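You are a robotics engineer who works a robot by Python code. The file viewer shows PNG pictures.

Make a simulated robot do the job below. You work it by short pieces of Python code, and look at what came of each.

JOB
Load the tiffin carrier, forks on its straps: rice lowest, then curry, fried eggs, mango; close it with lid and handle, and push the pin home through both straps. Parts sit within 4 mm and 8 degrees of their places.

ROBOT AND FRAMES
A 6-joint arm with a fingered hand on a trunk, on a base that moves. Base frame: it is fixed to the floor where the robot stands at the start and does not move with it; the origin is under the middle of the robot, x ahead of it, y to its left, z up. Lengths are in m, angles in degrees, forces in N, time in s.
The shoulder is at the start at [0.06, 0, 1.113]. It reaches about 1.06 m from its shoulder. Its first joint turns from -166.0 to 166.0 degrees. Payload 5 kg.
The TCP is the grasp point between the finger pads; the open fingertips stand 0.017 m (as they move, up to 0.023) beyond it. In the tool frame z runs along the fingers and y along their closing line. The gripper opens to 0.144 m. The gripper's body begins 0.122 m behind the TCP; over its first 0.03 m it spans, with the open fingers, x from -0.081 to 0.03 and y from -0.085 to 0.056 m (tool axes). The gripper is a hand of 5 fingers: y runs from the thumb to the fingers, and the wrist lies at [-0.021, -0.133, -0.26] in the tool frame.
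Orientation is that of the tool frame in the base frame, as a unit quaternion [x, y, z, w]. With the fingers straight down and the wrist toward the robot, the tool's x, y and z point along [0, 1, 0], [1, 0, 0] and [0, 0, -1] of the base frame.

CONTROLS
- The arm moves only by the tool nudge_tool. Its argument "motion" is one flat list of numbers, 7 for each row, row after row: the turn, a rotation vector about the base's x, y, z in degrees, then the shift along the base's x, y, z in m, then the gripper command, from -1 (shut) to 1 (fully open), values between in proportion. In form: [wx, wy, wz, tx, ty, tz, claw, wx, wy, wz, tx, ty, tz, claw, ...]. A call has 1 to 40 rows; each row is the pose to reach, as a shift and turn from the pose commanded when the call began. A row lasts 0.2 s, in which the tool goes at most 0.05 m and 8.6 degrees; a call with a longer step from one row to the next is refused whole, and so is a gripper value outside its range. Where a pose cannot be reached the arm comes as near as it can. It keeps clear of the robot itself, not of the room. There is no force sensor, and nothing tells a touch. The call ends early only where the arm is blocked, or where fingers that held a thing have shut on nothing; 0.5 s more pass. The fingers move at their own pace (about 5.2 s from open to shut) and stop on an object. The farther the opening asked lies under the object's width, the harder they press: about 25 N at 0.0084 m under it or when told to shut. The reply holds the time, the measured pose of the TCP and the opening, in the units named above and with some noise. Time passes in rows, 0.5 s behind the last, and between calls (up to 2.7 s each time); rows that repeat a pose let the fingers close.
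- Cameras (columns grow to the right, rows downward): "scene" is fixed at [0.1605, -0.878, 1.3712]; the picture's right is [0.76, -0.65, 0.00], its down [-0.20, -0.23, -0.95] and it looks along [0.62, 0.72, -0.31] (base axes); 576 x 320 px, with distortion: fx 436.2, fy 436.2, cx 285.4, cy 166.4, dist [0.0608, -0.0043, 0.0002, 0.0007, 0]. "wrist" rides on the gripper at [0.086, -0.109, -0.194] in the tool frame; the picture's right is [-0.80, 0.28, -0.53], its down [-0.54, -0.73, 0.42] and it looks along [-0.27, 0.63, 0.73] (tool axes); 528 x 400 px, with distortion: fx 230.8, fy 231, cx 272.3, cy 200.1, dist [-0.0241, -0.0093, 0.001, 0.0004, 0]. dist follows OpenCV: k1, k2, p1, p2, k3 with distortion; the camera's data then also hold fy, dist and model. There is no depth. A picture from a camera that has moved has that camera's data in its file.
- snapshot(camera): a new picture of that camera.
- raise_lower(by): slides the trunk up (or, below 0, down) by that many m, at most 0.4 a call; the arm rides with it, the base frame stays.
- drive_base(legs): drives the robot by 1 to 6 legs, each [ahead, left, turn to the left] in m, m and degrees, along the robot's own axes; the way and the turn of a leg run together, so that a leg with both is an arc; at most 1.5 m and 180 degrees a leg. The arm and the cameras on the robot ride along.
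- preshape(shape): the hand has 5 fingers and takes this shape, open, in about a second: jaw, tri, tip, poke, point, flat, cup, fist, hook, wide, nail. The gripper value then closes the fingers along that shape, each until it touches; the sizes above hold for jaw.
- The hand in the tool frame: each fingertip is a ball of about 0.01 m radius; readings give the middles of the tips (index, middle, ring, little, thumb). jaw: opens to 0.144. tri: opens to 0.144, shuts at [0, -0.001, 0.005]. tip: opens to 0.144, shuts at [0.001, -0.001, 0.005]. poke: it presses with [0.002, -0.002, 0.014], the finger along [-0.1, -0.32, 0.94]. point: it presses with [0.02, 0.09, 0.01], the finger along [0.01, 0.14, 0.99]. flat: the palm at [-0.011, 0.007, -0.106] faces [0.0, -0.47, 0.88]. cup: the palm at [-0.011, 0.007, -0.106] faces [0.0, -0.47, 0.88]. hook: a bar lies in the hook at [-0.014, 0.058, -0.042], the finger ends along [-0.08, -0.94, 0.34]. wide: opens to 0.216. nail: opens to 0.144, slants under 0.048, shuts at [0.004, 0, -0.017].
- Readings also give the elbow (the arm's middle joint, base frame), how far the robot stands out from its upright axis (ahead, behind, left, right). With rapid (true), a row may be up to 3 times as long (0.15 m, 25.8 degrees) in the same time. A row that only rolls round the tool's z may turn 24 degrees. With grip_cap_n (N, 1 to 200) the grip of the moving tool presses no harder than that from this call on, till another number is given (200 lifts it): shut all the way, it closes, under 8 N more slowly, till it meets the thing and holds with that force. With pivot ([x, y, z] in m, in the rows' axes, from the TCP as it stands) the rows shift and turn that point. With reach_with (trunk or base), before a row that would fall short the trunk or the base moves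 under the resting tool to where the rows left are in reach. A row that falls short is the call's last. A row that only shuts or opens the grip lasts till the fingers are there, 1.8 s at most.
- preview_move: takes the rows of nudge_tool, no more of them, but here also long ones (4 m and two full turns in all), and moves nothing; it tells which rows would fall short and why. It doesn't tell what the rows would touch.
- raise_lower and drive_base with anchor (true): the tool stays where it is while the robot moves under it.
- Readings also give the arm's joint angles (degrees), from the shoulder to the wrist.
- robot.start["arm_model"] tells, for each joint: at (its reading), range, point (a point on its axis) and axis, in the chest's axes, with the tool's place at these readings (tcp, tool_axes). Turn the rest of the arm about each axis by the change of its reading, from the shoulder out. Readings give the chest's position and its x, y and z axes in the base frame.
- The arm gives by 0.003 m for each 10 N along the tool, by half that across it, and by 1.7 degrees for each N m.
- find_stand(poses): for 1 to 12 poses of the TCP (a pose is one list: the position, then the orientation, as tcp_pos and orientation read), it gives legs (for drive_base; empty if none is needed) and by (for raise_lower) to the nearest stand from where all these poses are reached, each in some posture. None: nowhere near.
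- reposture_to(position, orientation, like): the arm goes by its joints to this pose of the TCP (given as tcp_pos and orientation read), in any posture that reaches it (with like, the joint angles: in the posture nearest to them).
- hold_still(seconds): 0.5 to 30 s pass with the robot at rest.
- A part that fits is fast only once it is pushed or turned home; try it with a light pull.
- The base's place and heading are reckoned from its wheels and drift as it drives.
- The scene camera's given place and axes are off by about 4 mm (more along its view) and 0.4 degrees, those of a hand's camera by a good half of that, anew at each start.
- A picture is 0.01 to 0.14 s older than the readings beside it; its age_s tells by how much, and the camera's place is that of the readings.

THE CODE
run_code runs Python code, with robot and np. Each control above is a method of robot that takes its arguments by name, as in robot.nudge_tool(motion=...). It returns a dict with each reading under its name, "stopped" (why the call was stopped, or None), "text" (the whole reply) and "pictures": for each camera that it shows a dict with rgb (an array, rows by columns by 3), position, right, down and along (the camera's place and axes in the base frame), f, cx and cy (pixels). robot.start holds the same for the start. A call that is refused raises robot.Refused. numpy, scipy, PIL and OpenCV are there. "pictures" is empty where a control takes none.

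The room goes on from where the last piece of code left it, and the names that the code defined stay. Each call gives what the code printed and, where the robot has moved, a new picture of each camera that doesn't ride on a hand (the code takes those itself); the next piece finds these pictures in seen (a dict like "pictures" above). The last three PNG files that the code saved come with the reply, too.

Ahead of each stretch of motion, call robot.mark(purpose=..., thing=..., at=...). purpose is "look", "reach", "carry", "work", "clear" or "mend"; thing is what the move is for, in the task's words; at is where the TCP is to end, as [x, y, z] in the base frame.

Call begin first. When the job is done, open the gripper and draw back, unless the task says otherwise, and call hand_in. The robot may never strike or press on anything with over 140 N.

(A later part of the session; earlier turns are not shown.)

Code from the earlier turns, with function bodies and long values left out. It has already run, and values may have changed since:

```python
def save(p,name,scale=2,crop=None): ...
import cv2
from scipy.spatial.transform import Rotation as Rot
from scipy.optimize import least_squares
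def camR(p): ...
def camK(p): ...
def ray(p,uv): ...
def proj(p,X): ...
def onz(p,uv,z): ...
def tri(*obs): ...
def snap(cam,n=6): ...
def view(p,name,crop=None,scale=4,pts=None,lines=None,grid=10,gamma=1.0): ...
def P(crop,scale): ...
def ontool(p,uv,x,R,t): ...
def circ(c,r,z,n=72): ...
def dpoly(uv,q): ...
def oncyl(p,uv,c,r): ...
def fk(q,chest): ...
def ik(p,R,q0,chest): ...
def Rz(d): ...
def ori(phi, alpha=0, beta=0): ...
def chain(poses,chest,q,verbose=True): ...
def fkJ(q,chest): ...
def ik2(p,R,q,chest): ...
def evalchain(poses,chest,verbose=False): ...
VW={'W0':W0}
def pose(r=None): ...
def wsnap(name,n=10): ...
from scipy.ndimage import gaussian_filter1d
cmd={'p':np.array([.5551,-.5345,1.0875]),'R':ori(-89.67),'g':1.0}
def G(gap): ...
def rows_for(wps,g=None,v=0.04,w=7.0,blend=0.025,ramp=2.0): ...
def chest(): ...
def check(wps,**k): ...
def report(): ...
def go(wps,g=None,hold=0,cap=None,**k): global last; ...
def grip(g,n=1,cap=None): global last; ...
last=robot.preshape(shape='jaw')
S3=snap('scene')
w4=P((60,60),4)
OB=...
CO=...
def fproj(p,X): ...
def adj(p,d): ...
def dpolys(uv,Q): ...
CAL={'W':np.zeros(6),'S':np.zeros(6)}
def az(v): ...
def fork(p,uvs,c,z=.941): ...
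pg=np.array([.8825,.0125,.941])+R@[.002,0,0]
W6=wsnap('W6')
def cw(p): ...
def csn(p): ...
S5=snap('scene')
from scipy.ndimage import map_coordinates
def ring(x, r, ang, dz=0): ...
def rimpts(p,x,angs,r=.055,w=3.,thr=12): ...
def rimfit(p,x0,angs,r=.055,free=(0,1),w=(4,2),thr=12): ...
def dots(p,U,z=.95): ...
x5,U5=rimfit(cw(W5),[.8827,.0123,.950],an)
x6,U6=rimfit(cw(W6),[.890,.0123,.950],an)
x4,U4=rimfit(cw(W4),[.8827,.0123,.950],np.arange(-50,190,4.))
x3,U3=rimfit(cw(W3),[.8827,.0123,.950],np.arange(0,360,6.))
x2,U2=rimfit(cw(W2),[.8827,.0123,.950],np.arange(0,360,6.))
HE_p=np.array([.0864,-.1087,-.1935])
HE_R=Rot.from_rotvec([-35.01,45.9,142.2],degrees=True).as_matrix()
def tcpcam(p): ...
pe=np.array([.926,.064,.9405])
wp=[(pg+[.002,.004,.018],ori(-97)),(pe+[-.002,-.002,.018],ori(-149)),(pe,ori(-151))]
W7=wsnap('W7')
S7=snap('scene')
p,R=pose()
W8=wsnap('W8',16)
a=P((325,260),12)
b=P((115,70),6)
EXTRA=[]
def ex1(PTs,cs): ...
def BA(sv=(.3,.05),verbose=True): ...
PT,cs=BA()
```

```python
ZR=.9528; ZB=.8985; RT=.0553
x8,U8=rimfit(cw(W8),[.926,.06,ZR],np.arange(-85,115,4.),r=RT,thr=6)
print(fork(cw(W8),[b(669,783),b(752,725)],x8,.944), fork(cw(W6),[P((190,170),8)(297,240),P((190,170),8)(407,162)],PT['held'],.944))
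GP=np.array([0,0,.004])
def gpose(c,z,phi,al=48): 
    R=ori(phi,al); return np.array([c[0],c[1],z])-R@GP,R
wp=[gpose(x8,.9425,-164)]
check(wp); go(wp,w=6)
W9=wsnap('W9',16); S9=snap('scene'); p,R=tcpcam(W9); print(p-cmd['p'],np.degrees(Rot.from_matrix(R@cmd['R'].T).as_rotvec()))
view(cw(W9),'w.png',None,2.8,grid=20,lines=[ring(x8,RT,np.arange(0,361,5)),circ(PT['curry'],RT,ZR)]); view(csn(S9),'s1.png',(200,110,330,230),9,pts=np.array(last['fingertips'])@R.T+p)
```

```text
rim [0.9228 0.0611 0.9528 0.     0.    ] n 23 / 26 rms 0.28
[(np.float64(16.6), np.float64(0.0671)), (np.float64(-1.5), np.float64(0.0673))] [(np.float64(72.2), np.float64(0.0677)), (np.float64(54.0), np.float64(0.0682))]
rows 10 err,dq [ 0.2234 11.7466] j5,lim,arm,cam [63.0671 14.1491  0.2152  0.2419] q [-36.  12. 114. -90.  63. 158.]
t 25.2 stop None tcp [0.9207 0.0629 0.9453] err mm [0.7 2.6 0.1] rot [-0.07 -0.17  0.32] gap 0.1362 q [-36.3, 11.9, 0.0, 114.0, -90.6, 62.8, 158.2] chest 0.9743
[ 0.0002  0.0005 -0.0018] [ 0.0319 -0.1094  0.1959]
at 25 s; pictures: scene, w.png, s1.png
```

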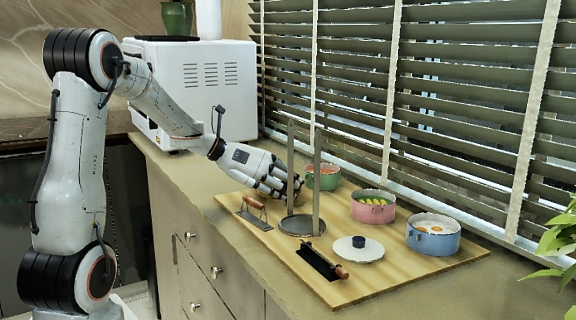

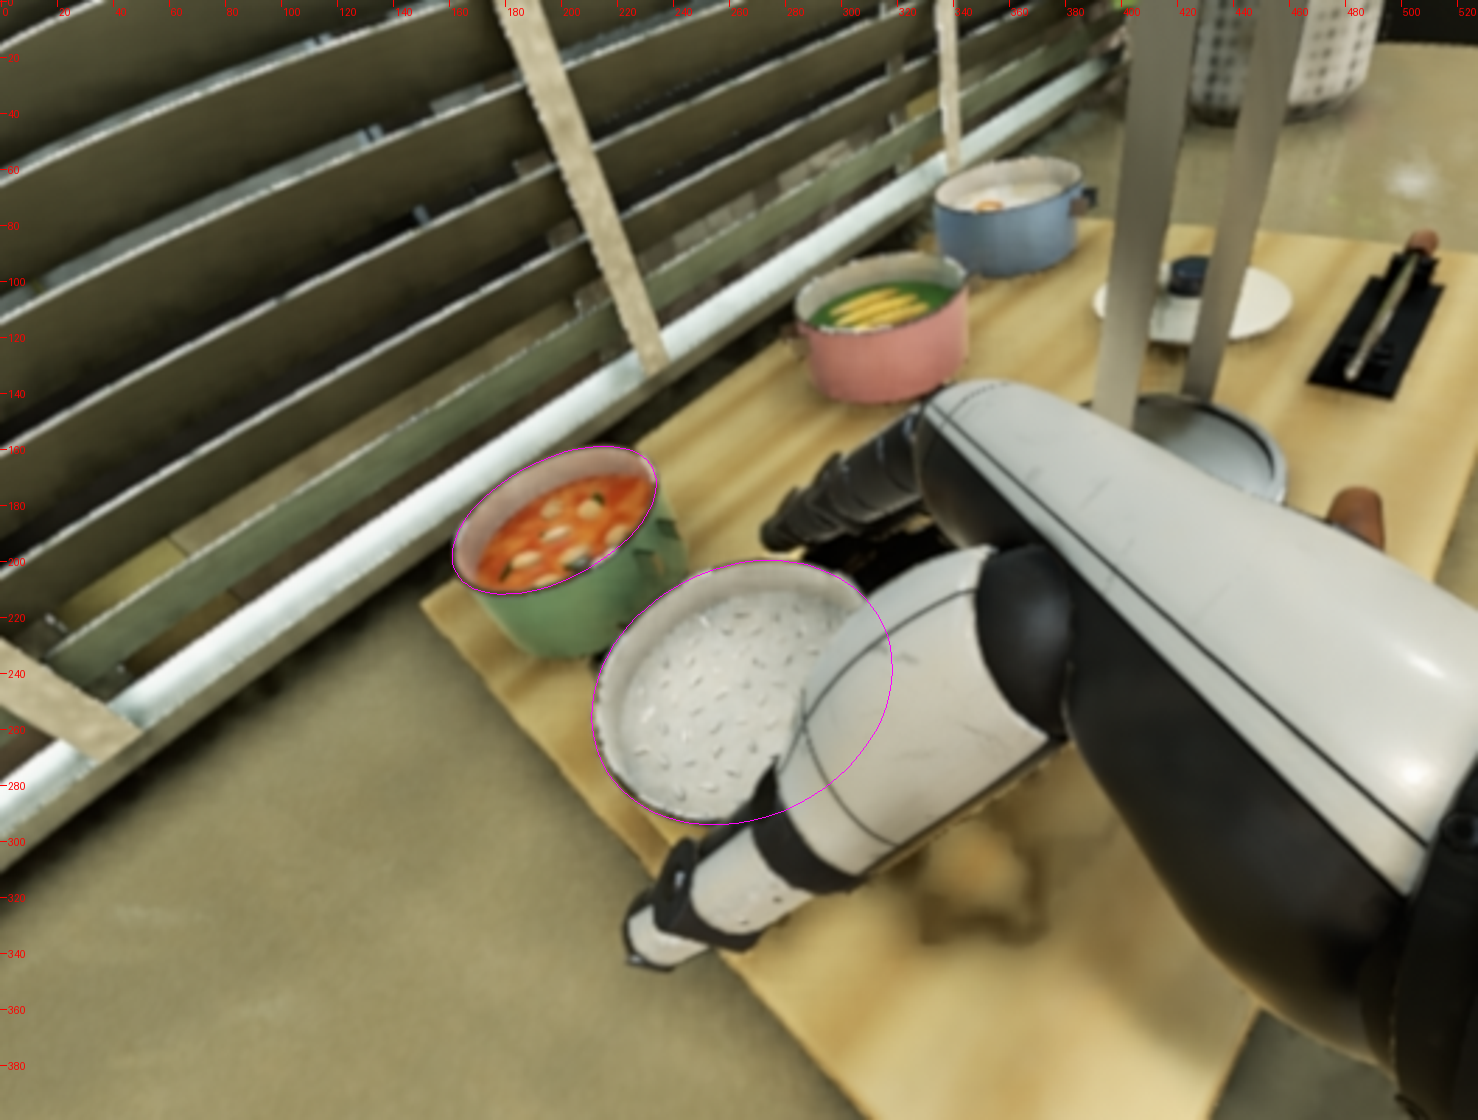

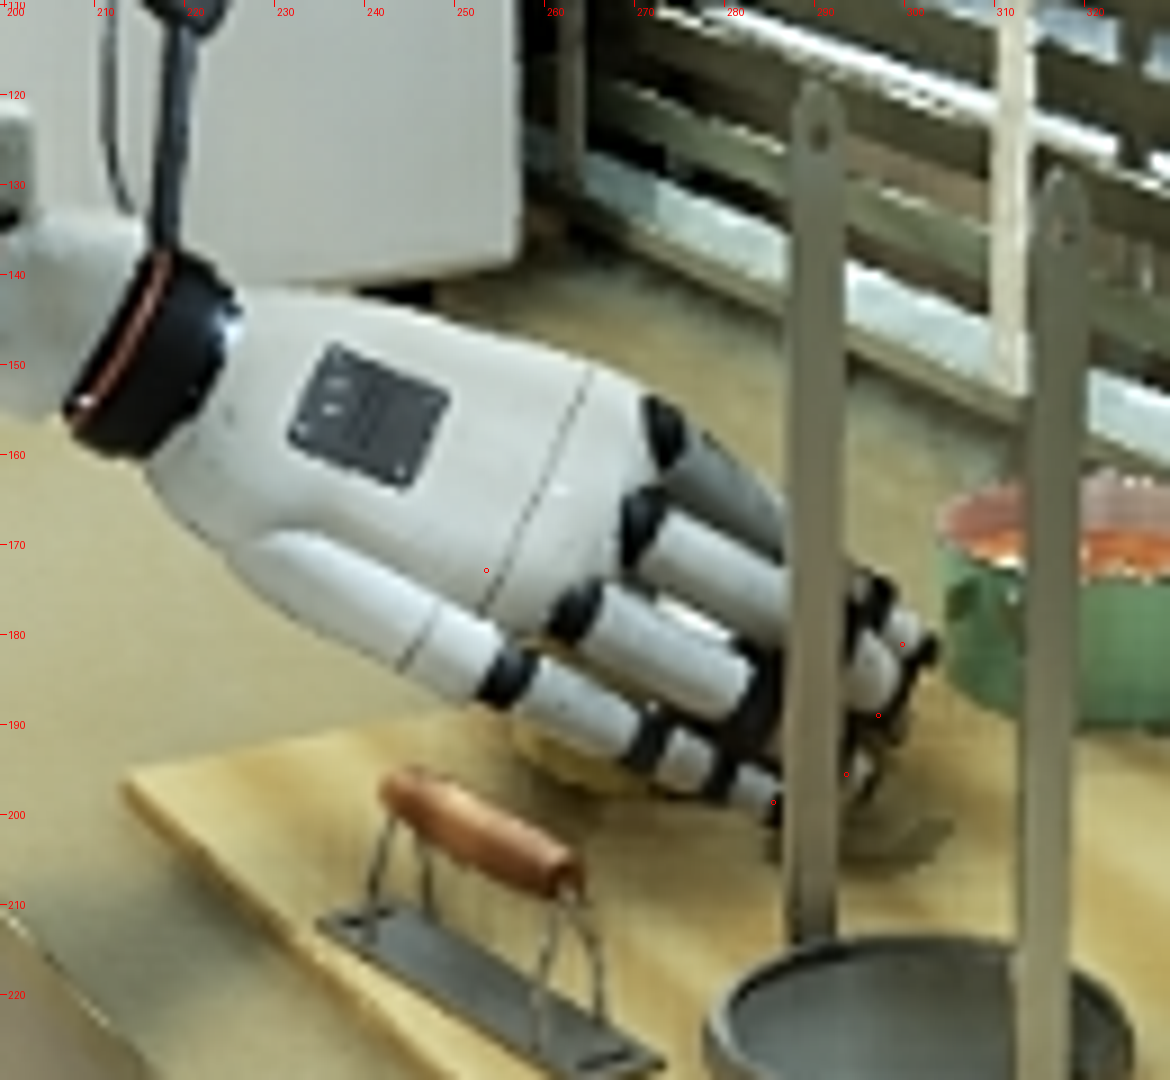

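```python
grip(G(.101),1,cap=20)
W10=wsnap('W10',16)
x9,U9=rimfit(cw(W9),x8,np.arange(-100,130,4.),r=RT,thr=6); x10,U10=rimfit(cw(W10),x8,np.arange(-100,130,4.),r=RT,thr=6)
def prongs(x,a,dz=-.009):
    Rt=cv2.Rodrigues(np.radians([x[3],x[4],0.]))[0]@Rz(a)
    return [np.array([[s*.054,t*.0107,dz],[s*.0672,t*.0107,dz],[s*.0672,t*.0107,dz-.014],[s*.054,t*.0107,dz-.014]])@Rt.T+x[:3] for s in (1,-1) for t in (1,-1)]
AA=np.arange(0,361,5)
view(cw(W9),'w1.png',(195,175,325,325),8,lines=[ring(x9,RT,AA)]+prongs(x9,7.5)); view(cw(W10),'w.png',(195,175,325,325),8,lines=[ring(x10,RT,AA)]+prongs(x10,7.5))
view(cw(W9),'w2.png',(275,0,528,190),6,lines=[circ(PT[k],RT,ZR) for k in ('mango','eggs')]+[[PT[k]-[0,0,d] for d in np.linspace(.1,.25,5)] for k in ('topL','topR')],pts=[PT[k] for k in ('st1','st2','st3','pintip','knob')])
```

```text
t 26.7 stop None tcp [0.9191 0.0605 0.9446] err mm [-0.9  0.2 -0.6] rot [-0.14 -0.07  0.17] gap 0.106 q [-36.3, 11.9, 0.0, 114.0, -90.5, 63.0, 157.9] chest 0.9743
[[0.0082, 0.0651, 0.0064], [-0.0158, 0.0659, 0.0059], [-0.0385, 0.0619, 0.0006], [-0.0606, 0.0634, -0.0177], [0.0002, -0.0604, 0.0042]]
rim [0.9221 0.0603 0.9528 0.     0.    ] n 29 / 32 rms 0.3
rim [0.9241 0.0608 0.9528 0.     0.    ] n 25 / 28 rms 0.33
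at 27 s; pictures: scene, w1.png, w.png, w2.png
```

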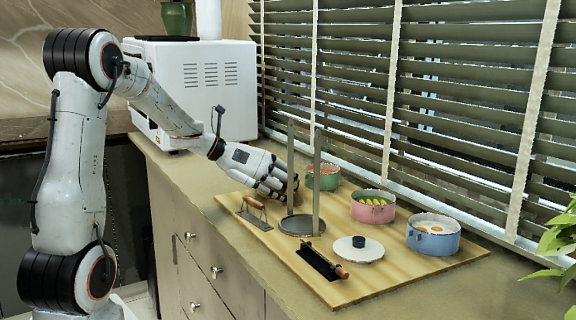

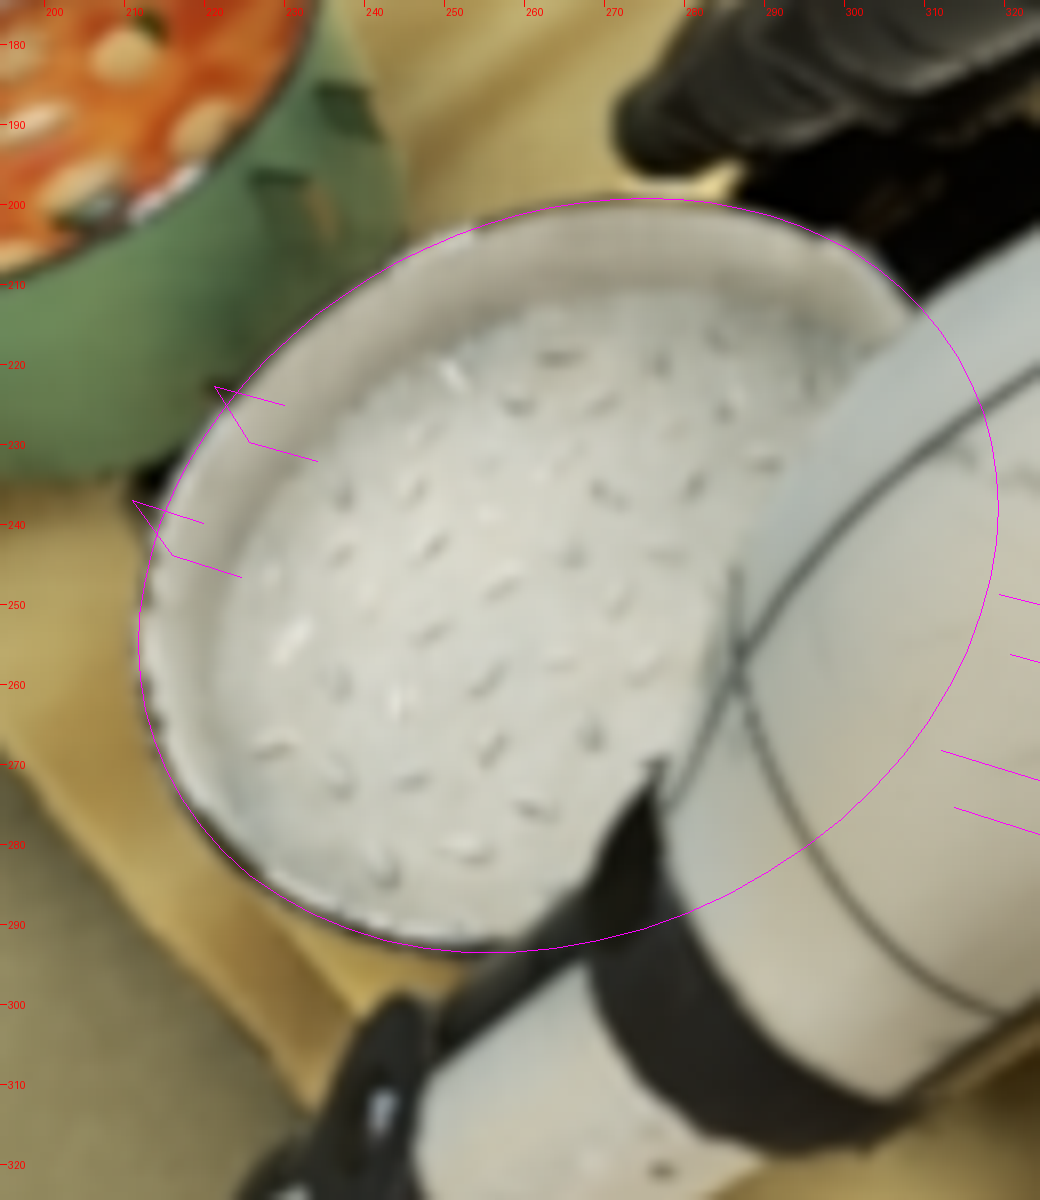

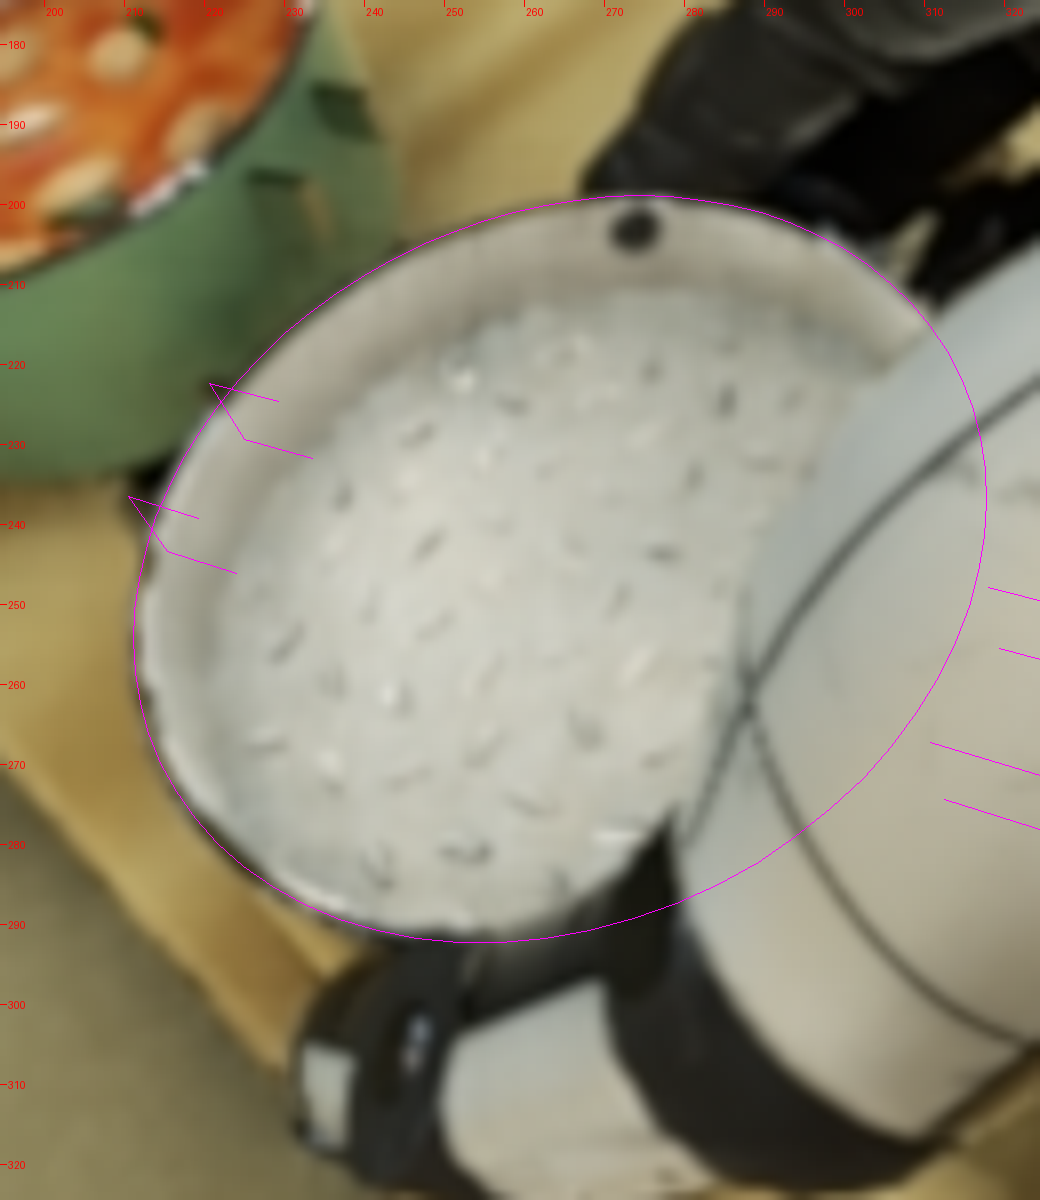

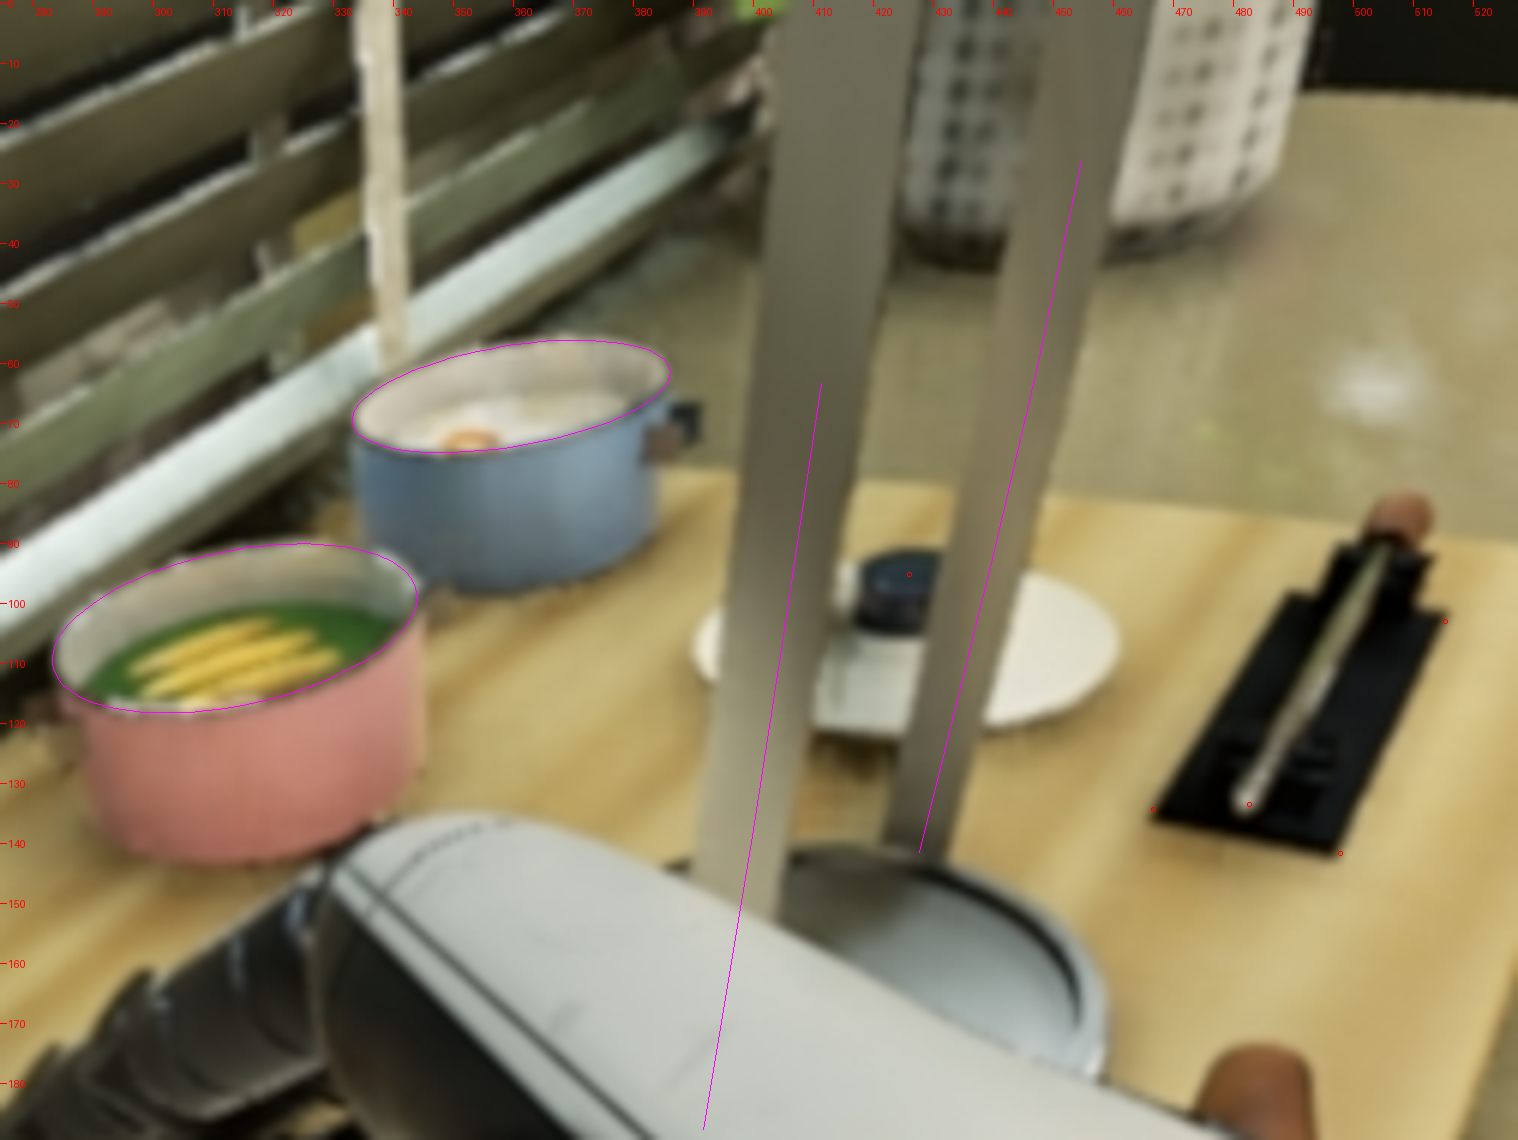

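```python
CC=(PT['topL']+PT['topR'])/2; AZ=az(PT['topL']-PT['topR']); print(CC,AZ)
def Robj(x,a): return cv2.Rodrigues(np.radians([x[3],x[4],0.]))[0]@Rz(a)
def intool(W,x,a):
    t,R=tcpcam(W); return R.T@(np.array(x[:3])-t),R.T@Robj(x,a)
def tcpfor(held,c,a):
    R=Rz(a)@held[1].T; return np.array(c)-R@held[0],R
def objnow(W,held):
    t,R=tcpcam(W); Ro=R@held[1]; n=Ro[:,2]; rv=np.degrees(np.cross([0,0,1],n)); return np.r_[t+R@held[0],rv[:2]],az(Ro[:,0])
held=intool(W10,[.9235,.0607,ZR,0,0],7.5); print(held[0])
tg=tcpfor(held,[*CC[:2],1.156+.054+.012],AZ)
robot.mark(purpose='carry',thing='rice tin',at=tcpfor(held,[*CC[:2],.957],AZ)[0].tolist())
wp=[(cmd['p']+[0,0,.2],ori(-163,48)),([.895,.01,1.235],ori(-150,48)),(tg[0]+[.003,.01,.02],ori(-96,48)),tg]
check(wp); go(wp)
W11=wsnap('W11',16); S11=snap('scene')
xo,ao=objnow(W11,held); print(xo,ao)
def straps(z0=.905):
    L=[]
    for k in ('topL','topR'):
        e=Rz(AZ)@[0,.008,0]; c=PT[k]; zz=np.linspace(z0,1.146,8)
        L.append([[*(c+e)[:2],z] for z in zz]+[c+e*.3,c-e*.3]+[[*(c-e)[:2],z] for z in zz[::-1]])
    return L
x11,_=rimfit(cw(W11),xo,np.arange(-30,200,4.),r=RT,thr=6)
view(cw(W11),'w.png',(170,140,370,370),6,lines=[ring(xo,RT,AA)]+prongs(xo,ao)+straps()); view(csn(S11),'s1.png',(255,60,375,160),10,lines=[ring(xo,RT,AA),ring(xo,RT,AA,-.05)]+prongs(xo,ao))
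```

```text
[ 0.8257 -0.157   1.1562] 78.87878023306206
[ 0.0085  0.0019 -0.004 ]
rows 18 err,dq [ 0.1607 25.5318] j5,lim,arm,cam [43.4229 15.8715  0.2259  0.2418] q [ 30.  -3.  93.  30.  89. -45.]
t 31.6 stop None tcp [ 0.8236 -0.1574  1.2125] err mm [-0.1  2.1 -0.5] rot [ 0.24 -0.15 -0.12] gap 0.1065 q [30.2, -3.5, 0.0, 93.3, 30.6, 89.0, -44.4] chest 0.9728
[ 0.8265 -0.1572  1.2204  0.2121 -0.0287] 78.70406243714166
rim [ 0.8263 -0.1566  1.2204  0.2121 -0.0287] n 28 / 30 rms 0.28
at 32 s; pictures: scene, w.png, s1.png
```

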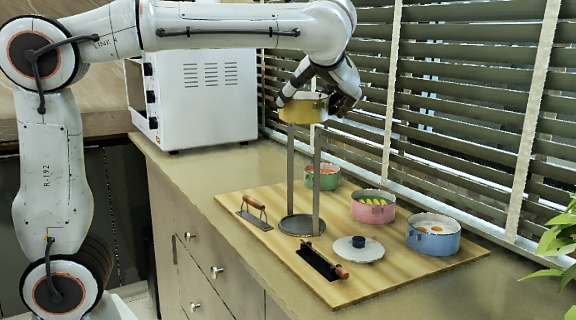

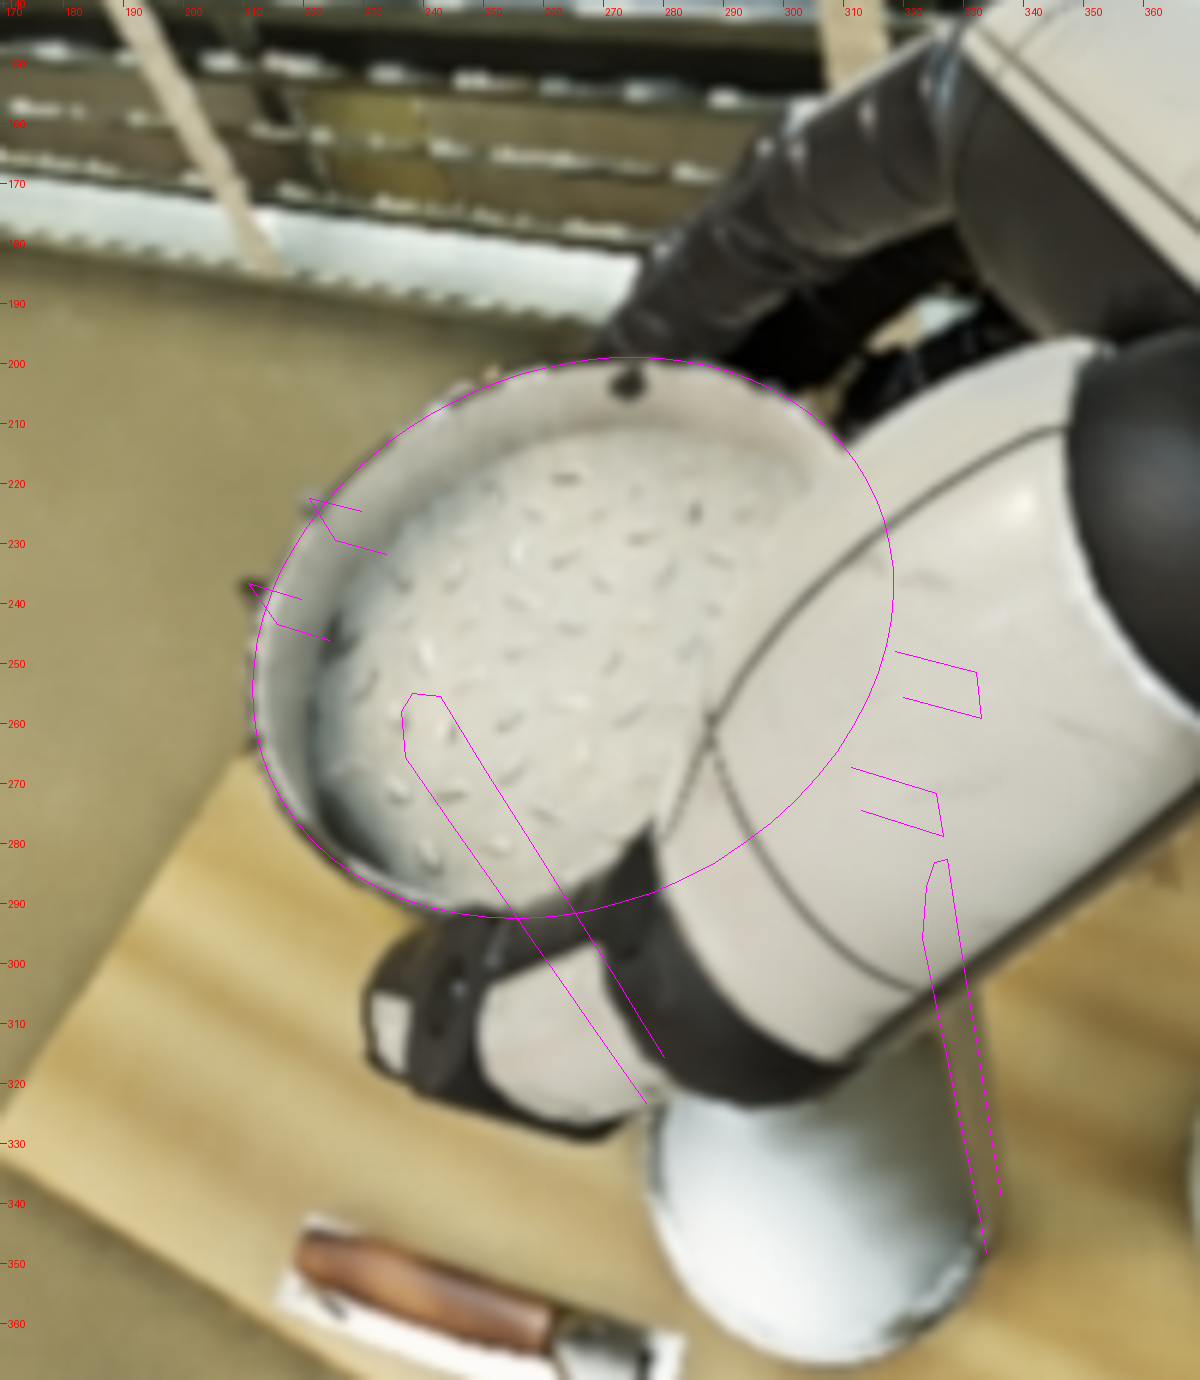

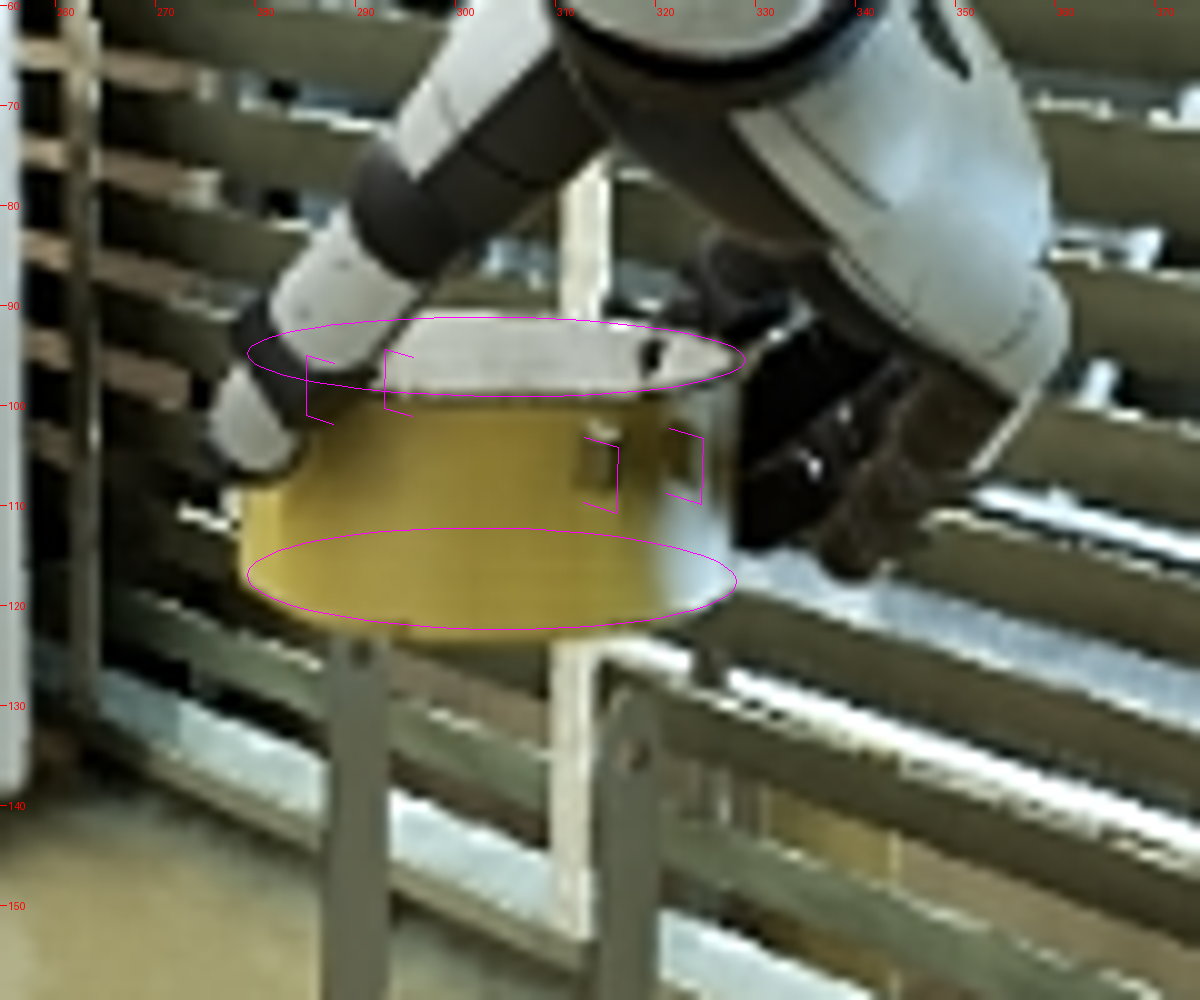

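```python
def strapmid(p,c,zs,w=2.5):
    img=p['rgb'].astype(float); out=[];wd=[]
    for z in zs:
        X=np.array([c[0],c[1],z]); m=fproj(p,X)[0]; d=fproj(p,X+[0,0,.002])[0]-m; d/=np.linalg.norm(d); n=np.array([d[1],-d[0]])
        cor=fproj(p,np.array([[a_*.001,b_*.008,0] for a_ in (1,-1) for b_ in (1,-1)])@Rz(AZ).T+X); o=(cor-m)@n; es=[]
        for e in (o.min(),o.max()):
            s=np.arange(e-w,e+w,.05); pr=np.array([np.mean([map_coordinates(img[...,ch],(m+d*k+s[:,None]*n).T[::-1],order=1) for k in (-1.5,-.5,.5,1.5)],0) for ch in range(3)])
            g=np.linalg.norm(gaussian_filter1d(pr,10,axis=1,order=1,mode='nearest'),axis=0)*20; i=g.argmax()
            if 8<i<len(s)-8 and g[i]>15: es.append(s[i]-e)
        if len(es)==2 and abs(es[1]-es[0])<1.5: out.append(m+n*np.mean(es)); wd.append([np.mean(es),es[1]-es[0]])
    return np.array(out),np.array(wd)
SO={}
for v,k,z0,z1 in [('S0','topL',.98,1.13),('S0','topR',.92,1.13),('W1','topL',.92,.97),('W1','topR',.92,1.04),('W2','topL',.92,1.13),('W2','topR',.95,1.12),('W3','topL',.95,1.12),('W3','topR',.95,1.12),('W4','topL',.93,1.06),('W4','topR',.92,1.0),('W9','topL',.97,1.1),('W9','topR',.915,1.04),('W11','topR',.92,1.06),('W5','topL',.92,.99)]:
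    p=csn(VW[v]) if v[0]=='S' else cw(VW[v]); U,wd=strapmid(p,PT[k],np.linspace(z0,z1,14))
    if len(U)>2: SO[v,k]=U; print(v,k,len(U),np.median(wd,0),wd[:,0].round(1))
```

```text
S0 topL 12 [0.025 0.825] [-0.3 -0.1 -0.  -0.   0.   0.1  0.1  0.   0.1 -1.2  0.1 -0.1]
S0 topR 12 [-0.125  0.075] [-0.7 -0.4 -0.2 -0.1  0.  -0.5 -0.7  0.6  0.1 -1.1 -0.1 -0.1]
W1 topL 8 [-0.2125 -0.675 ] [-0.3 -0.3 -0.2 -0.3 -0.6 -0.1  0.   0.2]
W1 topR 14 [-0.25   0.375] [-0.2 -0.3 -0.4 -0.3 -0.3 -0.2 -0.2 -0.2 -0.3 -0.1 -0.3 -0.3 -0.4 -0.1]
W2 topL 9 [0.2  0.65] [-0.6 -0.5 -0.4  0.2  0.4  0.3  0.4  0.3  0.1]
W2 topR 7 [-0.175  0.55 ] [ 1.3 -0.6 -0.3 -0.6 -0.2 -0.1 -0.2]
W3 topL 12 [0.7125 0.4   ] [0.2 0.2 0.3 0.5 0.7 0.9 0.9 0.7 0.7 0.8 0.7 0.8]
W3 topR 5 [ 0.875 -0.95 ] [1.  0.9 0.9 0.2 0.3]
W4 topL 12 [ 0.4375 -0.025 ] [-0.1  0.   0.8  0.7  0.7  0.8  0.7 -0.1  0.1  0.2  0.9  0.1]
W4 topR 12 [ 0.25  -0.325] [0.3 0.3 0.5 0.5 0.2 0.3 0.2 0.2 0.1 0.6 0.4 0.4]
W9 topL 8 [1.6625 0.05  ] [1.7 1.6 1.6 1.7 1.7 1.8 1.5 0.9]
W9 topR 9 [ 1.175 -0.   ] [1.2 1.2 1.2 1.4 1.4 0.9 1.2 1.5 1.6]
W11 topR 3 [-0.825  0.75 ] [-0.8 -0.8 -0.8]
W5 topL 12 [ 0.925 -0.725] [ 1.2 -0.  -0.   0.1  1.   0.9  1.   1.   1.   0.8  1.   0. ]
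at 32 s; pictures: none, as the robot has not moved
```

```python
view(cw(W11),'w.png',(150,240,470,400),5,lines=straps(),pts=[PT[k] for k in ('h1','h4','h3','slotL','slotR','bFL','knob','pintip','st3')])
print(tcpcam(W11)[0]-pose()[0])
```

```text
[ 0.0009 -0.0023 -0.0011]
at 32 s; pictures: w.png
```

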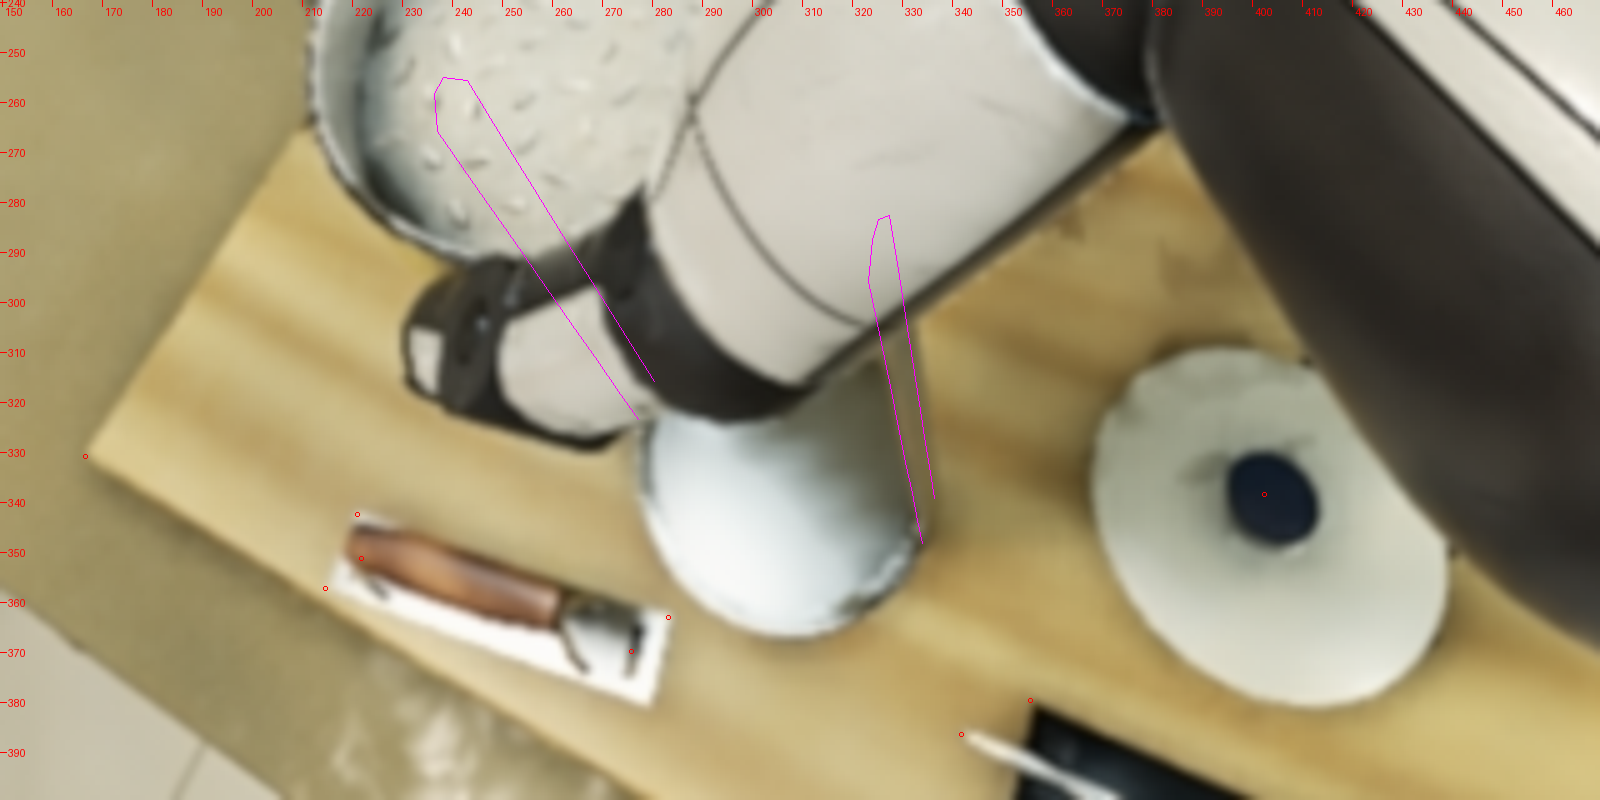

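```python
a=P((150,240),5); b=P((275,0),6)
for k,u in {'h1':a(325,586),'h4':a(354,510),'h3':a(673,614),'h2':a(653,709),'bFL':a(84,455),'st3':a(1034,701),'pintip':a(962,735)}.items(): OB[k]['W11']=u
for k,u in {'st1':b(1337,855),'st2':b(1448,612),'st3':b(1149,817),'pintip':b(1243,805)}.items(): OB[k]['W9']=u
OB['bBL']['W9']=P((0,0),2.8)(419,603)
for k in ('curry','mango','eggs'): _,CO[k]['W9']=rimfit(cw(W9),PT[k][:3],np.arange(0,360,6.),r=RT,w=(2,1.5),thr=6)
CO['rice2']={'W8':U8,'W9':U9}; PT['rice2']=np.r_[x9[:3],RT]
def ex2(D,cs):
    r=[dpolys(fproj(cs[v],np.array([[*D[k][:2],z] for z in np.linspace(.9,1.15 if v not in('W4','W5','W9','W1') else 1.11,12)])),U)/(.35*(len(U)/3)**.5) for (v,k),U in SO.items()]
    r+=[(D['top'+s][:2]-D['hole'+s][:2])/.0005 for s in 'LR']
    return np.concatenate(r)
EXTRA.append(ex2)
PT,cs=BA(sv=(.5,.08))
CC=(PT['topL']+PT['topR'])/2; AZ=az(PT['topL']-PT['topR']); print(CC,AZ,np.linalg.norm(PT['topL']-PT['topR']),np.linalg.norm(PT['slotL']-PT['slotR']),az(PT['bFL']-PT['bFR']))
```

```text
rim [1.0702 0.0196 0.9528 0.     0.    ] n 30 / 36 rms 0.31
rim [ 1.011  -0.2265  0.9527  0.      0.    ] n 9 / 15 rms 0.26
rim [ 0.9864 -0.407   0.9529  0.      0.    ] n 24 / 29 rms 0.36
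rms 0.6834602289637605 W [ 1.3   2.95 -3.4  -0.11  0.12 -0.19] [0.56 0.58 1.01 0.06 0.06 0.06] S [-2.12 -2.87  7.12 -0.42 -0.02 -0.21]
W1 [ 0.03 -0.08  0.15  0.03 -0.04  0.02]
W11 [-0.08  0.28  0.24 -0.03  0.02 -0.03]
W2 [ 0.03 -0.17 -0.51 -0.01 -0.02  0.01]
W3 [ 0.43 -0.12 -0.17  0.01  0.02 -0.07]
W4 [ 0.    0.25  1.83 -0.09 -0.02  0.03]
W5 [-0.59  0.14  0.01 -0.   -0.05  0.  ]
W6 [-0.11  0.15  0.   -0.02 -0.01 -0.  ]
W8 [ 0.14 -0.21 -0.68  0.12  0.05  0.02]
W9 [ 0.13 -0.16 -0.14 -0.    0.07 -0.01]
bFL [0.7683 0.1584 0.8945] {'S0': 0.6, 'W4': 0.1, 'W11': 0.4}
bFR [ 0.6543 -0.4267  0.8955] {'S0': 0.1, 'W1': 0.3, 'W2': 0.3, 'W3': 0.4}
bBR [ 1.0627 -0.5081  0.8961] {'S0': 0.2, 'W1': 0.2}
st1 [ 0.7288 -0.2448  0.9002] {'S0': 0.2, 'W1': 0.1, 'W2': 0.2, 'W3': 0.2, 'W9': 0.2}
st2 [ 0.7039 -0.3719  0.9021] {'S0': 0.9, 'W1': 0.2, 'W2': 0.1, 'W3': 0.3, 'W9': 0.6}
st3 [ 0.7676 -0.2531  0.8998] {'W2': 0.5, 'W3': 0.1, 'W11': 0.1, 'W9': 0.4}
h1 [0.7451 0.0144 0.9011] {'S0': 0.6, 'W2': 0.3, 'W3': 0.1, 'W8': 0.7, 'W11': 0.4}
h2 [ 0.7373 -0.124   0.8999] {'S0': 0.4, 'W1': 0.1, 'W2': 0.4, 'W3': 0.3, 'W11': 0.6}
h3 [ 0.7659 -0.125   0.8997] {'S0': 0.4, 'W1': 0.1, 'W2': 0.4, 'W3': 0.5, 'W8': 0.6, 'W11': 0.8}
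h4 [0.7733 0.0128 0.9008] {'W3': 0.3, 'W4': 0.4, 'W8': 0.3, 'W11': 0.6}
slotL [0.7584 0.0035 0.9013] {'S0': 0.3, 'W3': 0.2, 'W4': 0.3, 'W8': 0.2}
slotR [ 0.7524 -0.1141  0.9014] {'S0': 0.2, 'W1': 0.3, 'W2': 0.0, 'W3': 0.3, 'W8': 0.3}
holeL [ 0.8388 -0.1005  1.14  ] {'S0': 0.2, 'W2': 0.4}
holeR [ 0.8157 -0.2155  1.1402] {'S0': 0.4, 'W2': 0.0, 'W3': 0.4}
topL [ 0.8386 -0.0998  1.155 ] {'S0': 0.1, 'W2': 0.0, 'W3': 0.2}
topR [ 0.8159 -0.2155  1.1547] {'S0': 0.6, 'W2': 0.2, 'W3': 0.2}
knob [ 0.8386 -0.3267  0.9267] {'S0': 0.7, 'W1': 0.4, 'W2': 0.5, 'W3': 0.5}
pintip [ 0.7519 -0.2315  0.918 ] {'S0': 0.5, 'W1': 0.6, 'W2': 0.7, 'W3': 0.4, 'W11': 0.4, 'W9': 0.3}
pinend [ 0.7186 -0.398   0.9201] {'S0': 0.5, 'W1': 0.5, 'W2': 0.1, 'W3': 0.3}
pinneck [ 0.7224 -0.3738  0.9198] {'W1': 0.4, 'W2': 0.7, 'W3': 0.5}
gripL [ 0.7571 -0.0142  0.9496] {'S0': 0.2, 'W2': 0.5, 'W3': 0.4}
gripR [ 0.7534 -0.0973  0.9483] {'S0': 0.3, 'W1': 0.1, 'W2': 0.2, 'W3': 0.2}
bBL [1.1781 0.0771 0.8955] {'W8': 0.0, 'W4': 0.2, 'W9': 0.2}
rice [0.8787 0.0093 0.9514 0.0555]
mango [ 1.01   -0.2276  0.9515  0.0554]
eggs [ 0.987  -0.4114  0.9513  0.0557]
curry [1.0708 0.0184 0.9515 0.0554]
held [0.8865 0.0078 0.9515 0.0555]
rice2 [0.9231 0.0587 0.9507 0.0554]
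[ 0.8272 -0.1576  1.1548] 78.89925759929811 0.11790350035840329 0.11781404164431511 78.97734651724166
at 32 s; pictures: none, as the robot has not moved
```

```python
ZR=.9514; ZB=.8975; RT=.0555
x10,_=rimfit(cw(W10),[.924,.059,ZR],np.arange(-100,130,4.),r=RT,thr=6)
held=intool(W10,x10,7.5); xo,ao=objnow(W11,held); print(xo,ao)
x11,_=rimfit(cw(W11),xo,np.arange(-30,200,4.),r=RT,thr=6)
def prongs(x,a,dz=-.0075):
    Rt=Robj(x,a)
    return [np.array([[s*.055,t*.0107,dz],[s*.0675,t*.0107,dz],[s*.0675,t*.0107,dz-.012],[s*.055,t*.0107,dz-.012]])@Rt.T+x[:3] for s in (1,-1) for t in (1,-1)]
view(cw(W11),'w.png',(190,180,330,310),9,lines=[ring(x11,RT,AA)]+prongs(x11,ao)); view(csn(S11),'s1.png',(265,80,345,150),16,lines=[ring(x11,RT,AA),ring(x11,RT,AA,-.051)]+prongs(x11,ao)+straps())
```

```text
rim [0.9245 0.0597 0.9514 0.     0.    ] n 25 / 27 rms 0.3
[ 0.8278 -0.1566  1.219   0.2121 -0.0287] 78.70406243714166
rim [ 0.8275 -0.1565  1.219   0.2121 -0.0287] n 28 / 30 rms 0.29
at 32 s; pictures: w.png, s1.png
```

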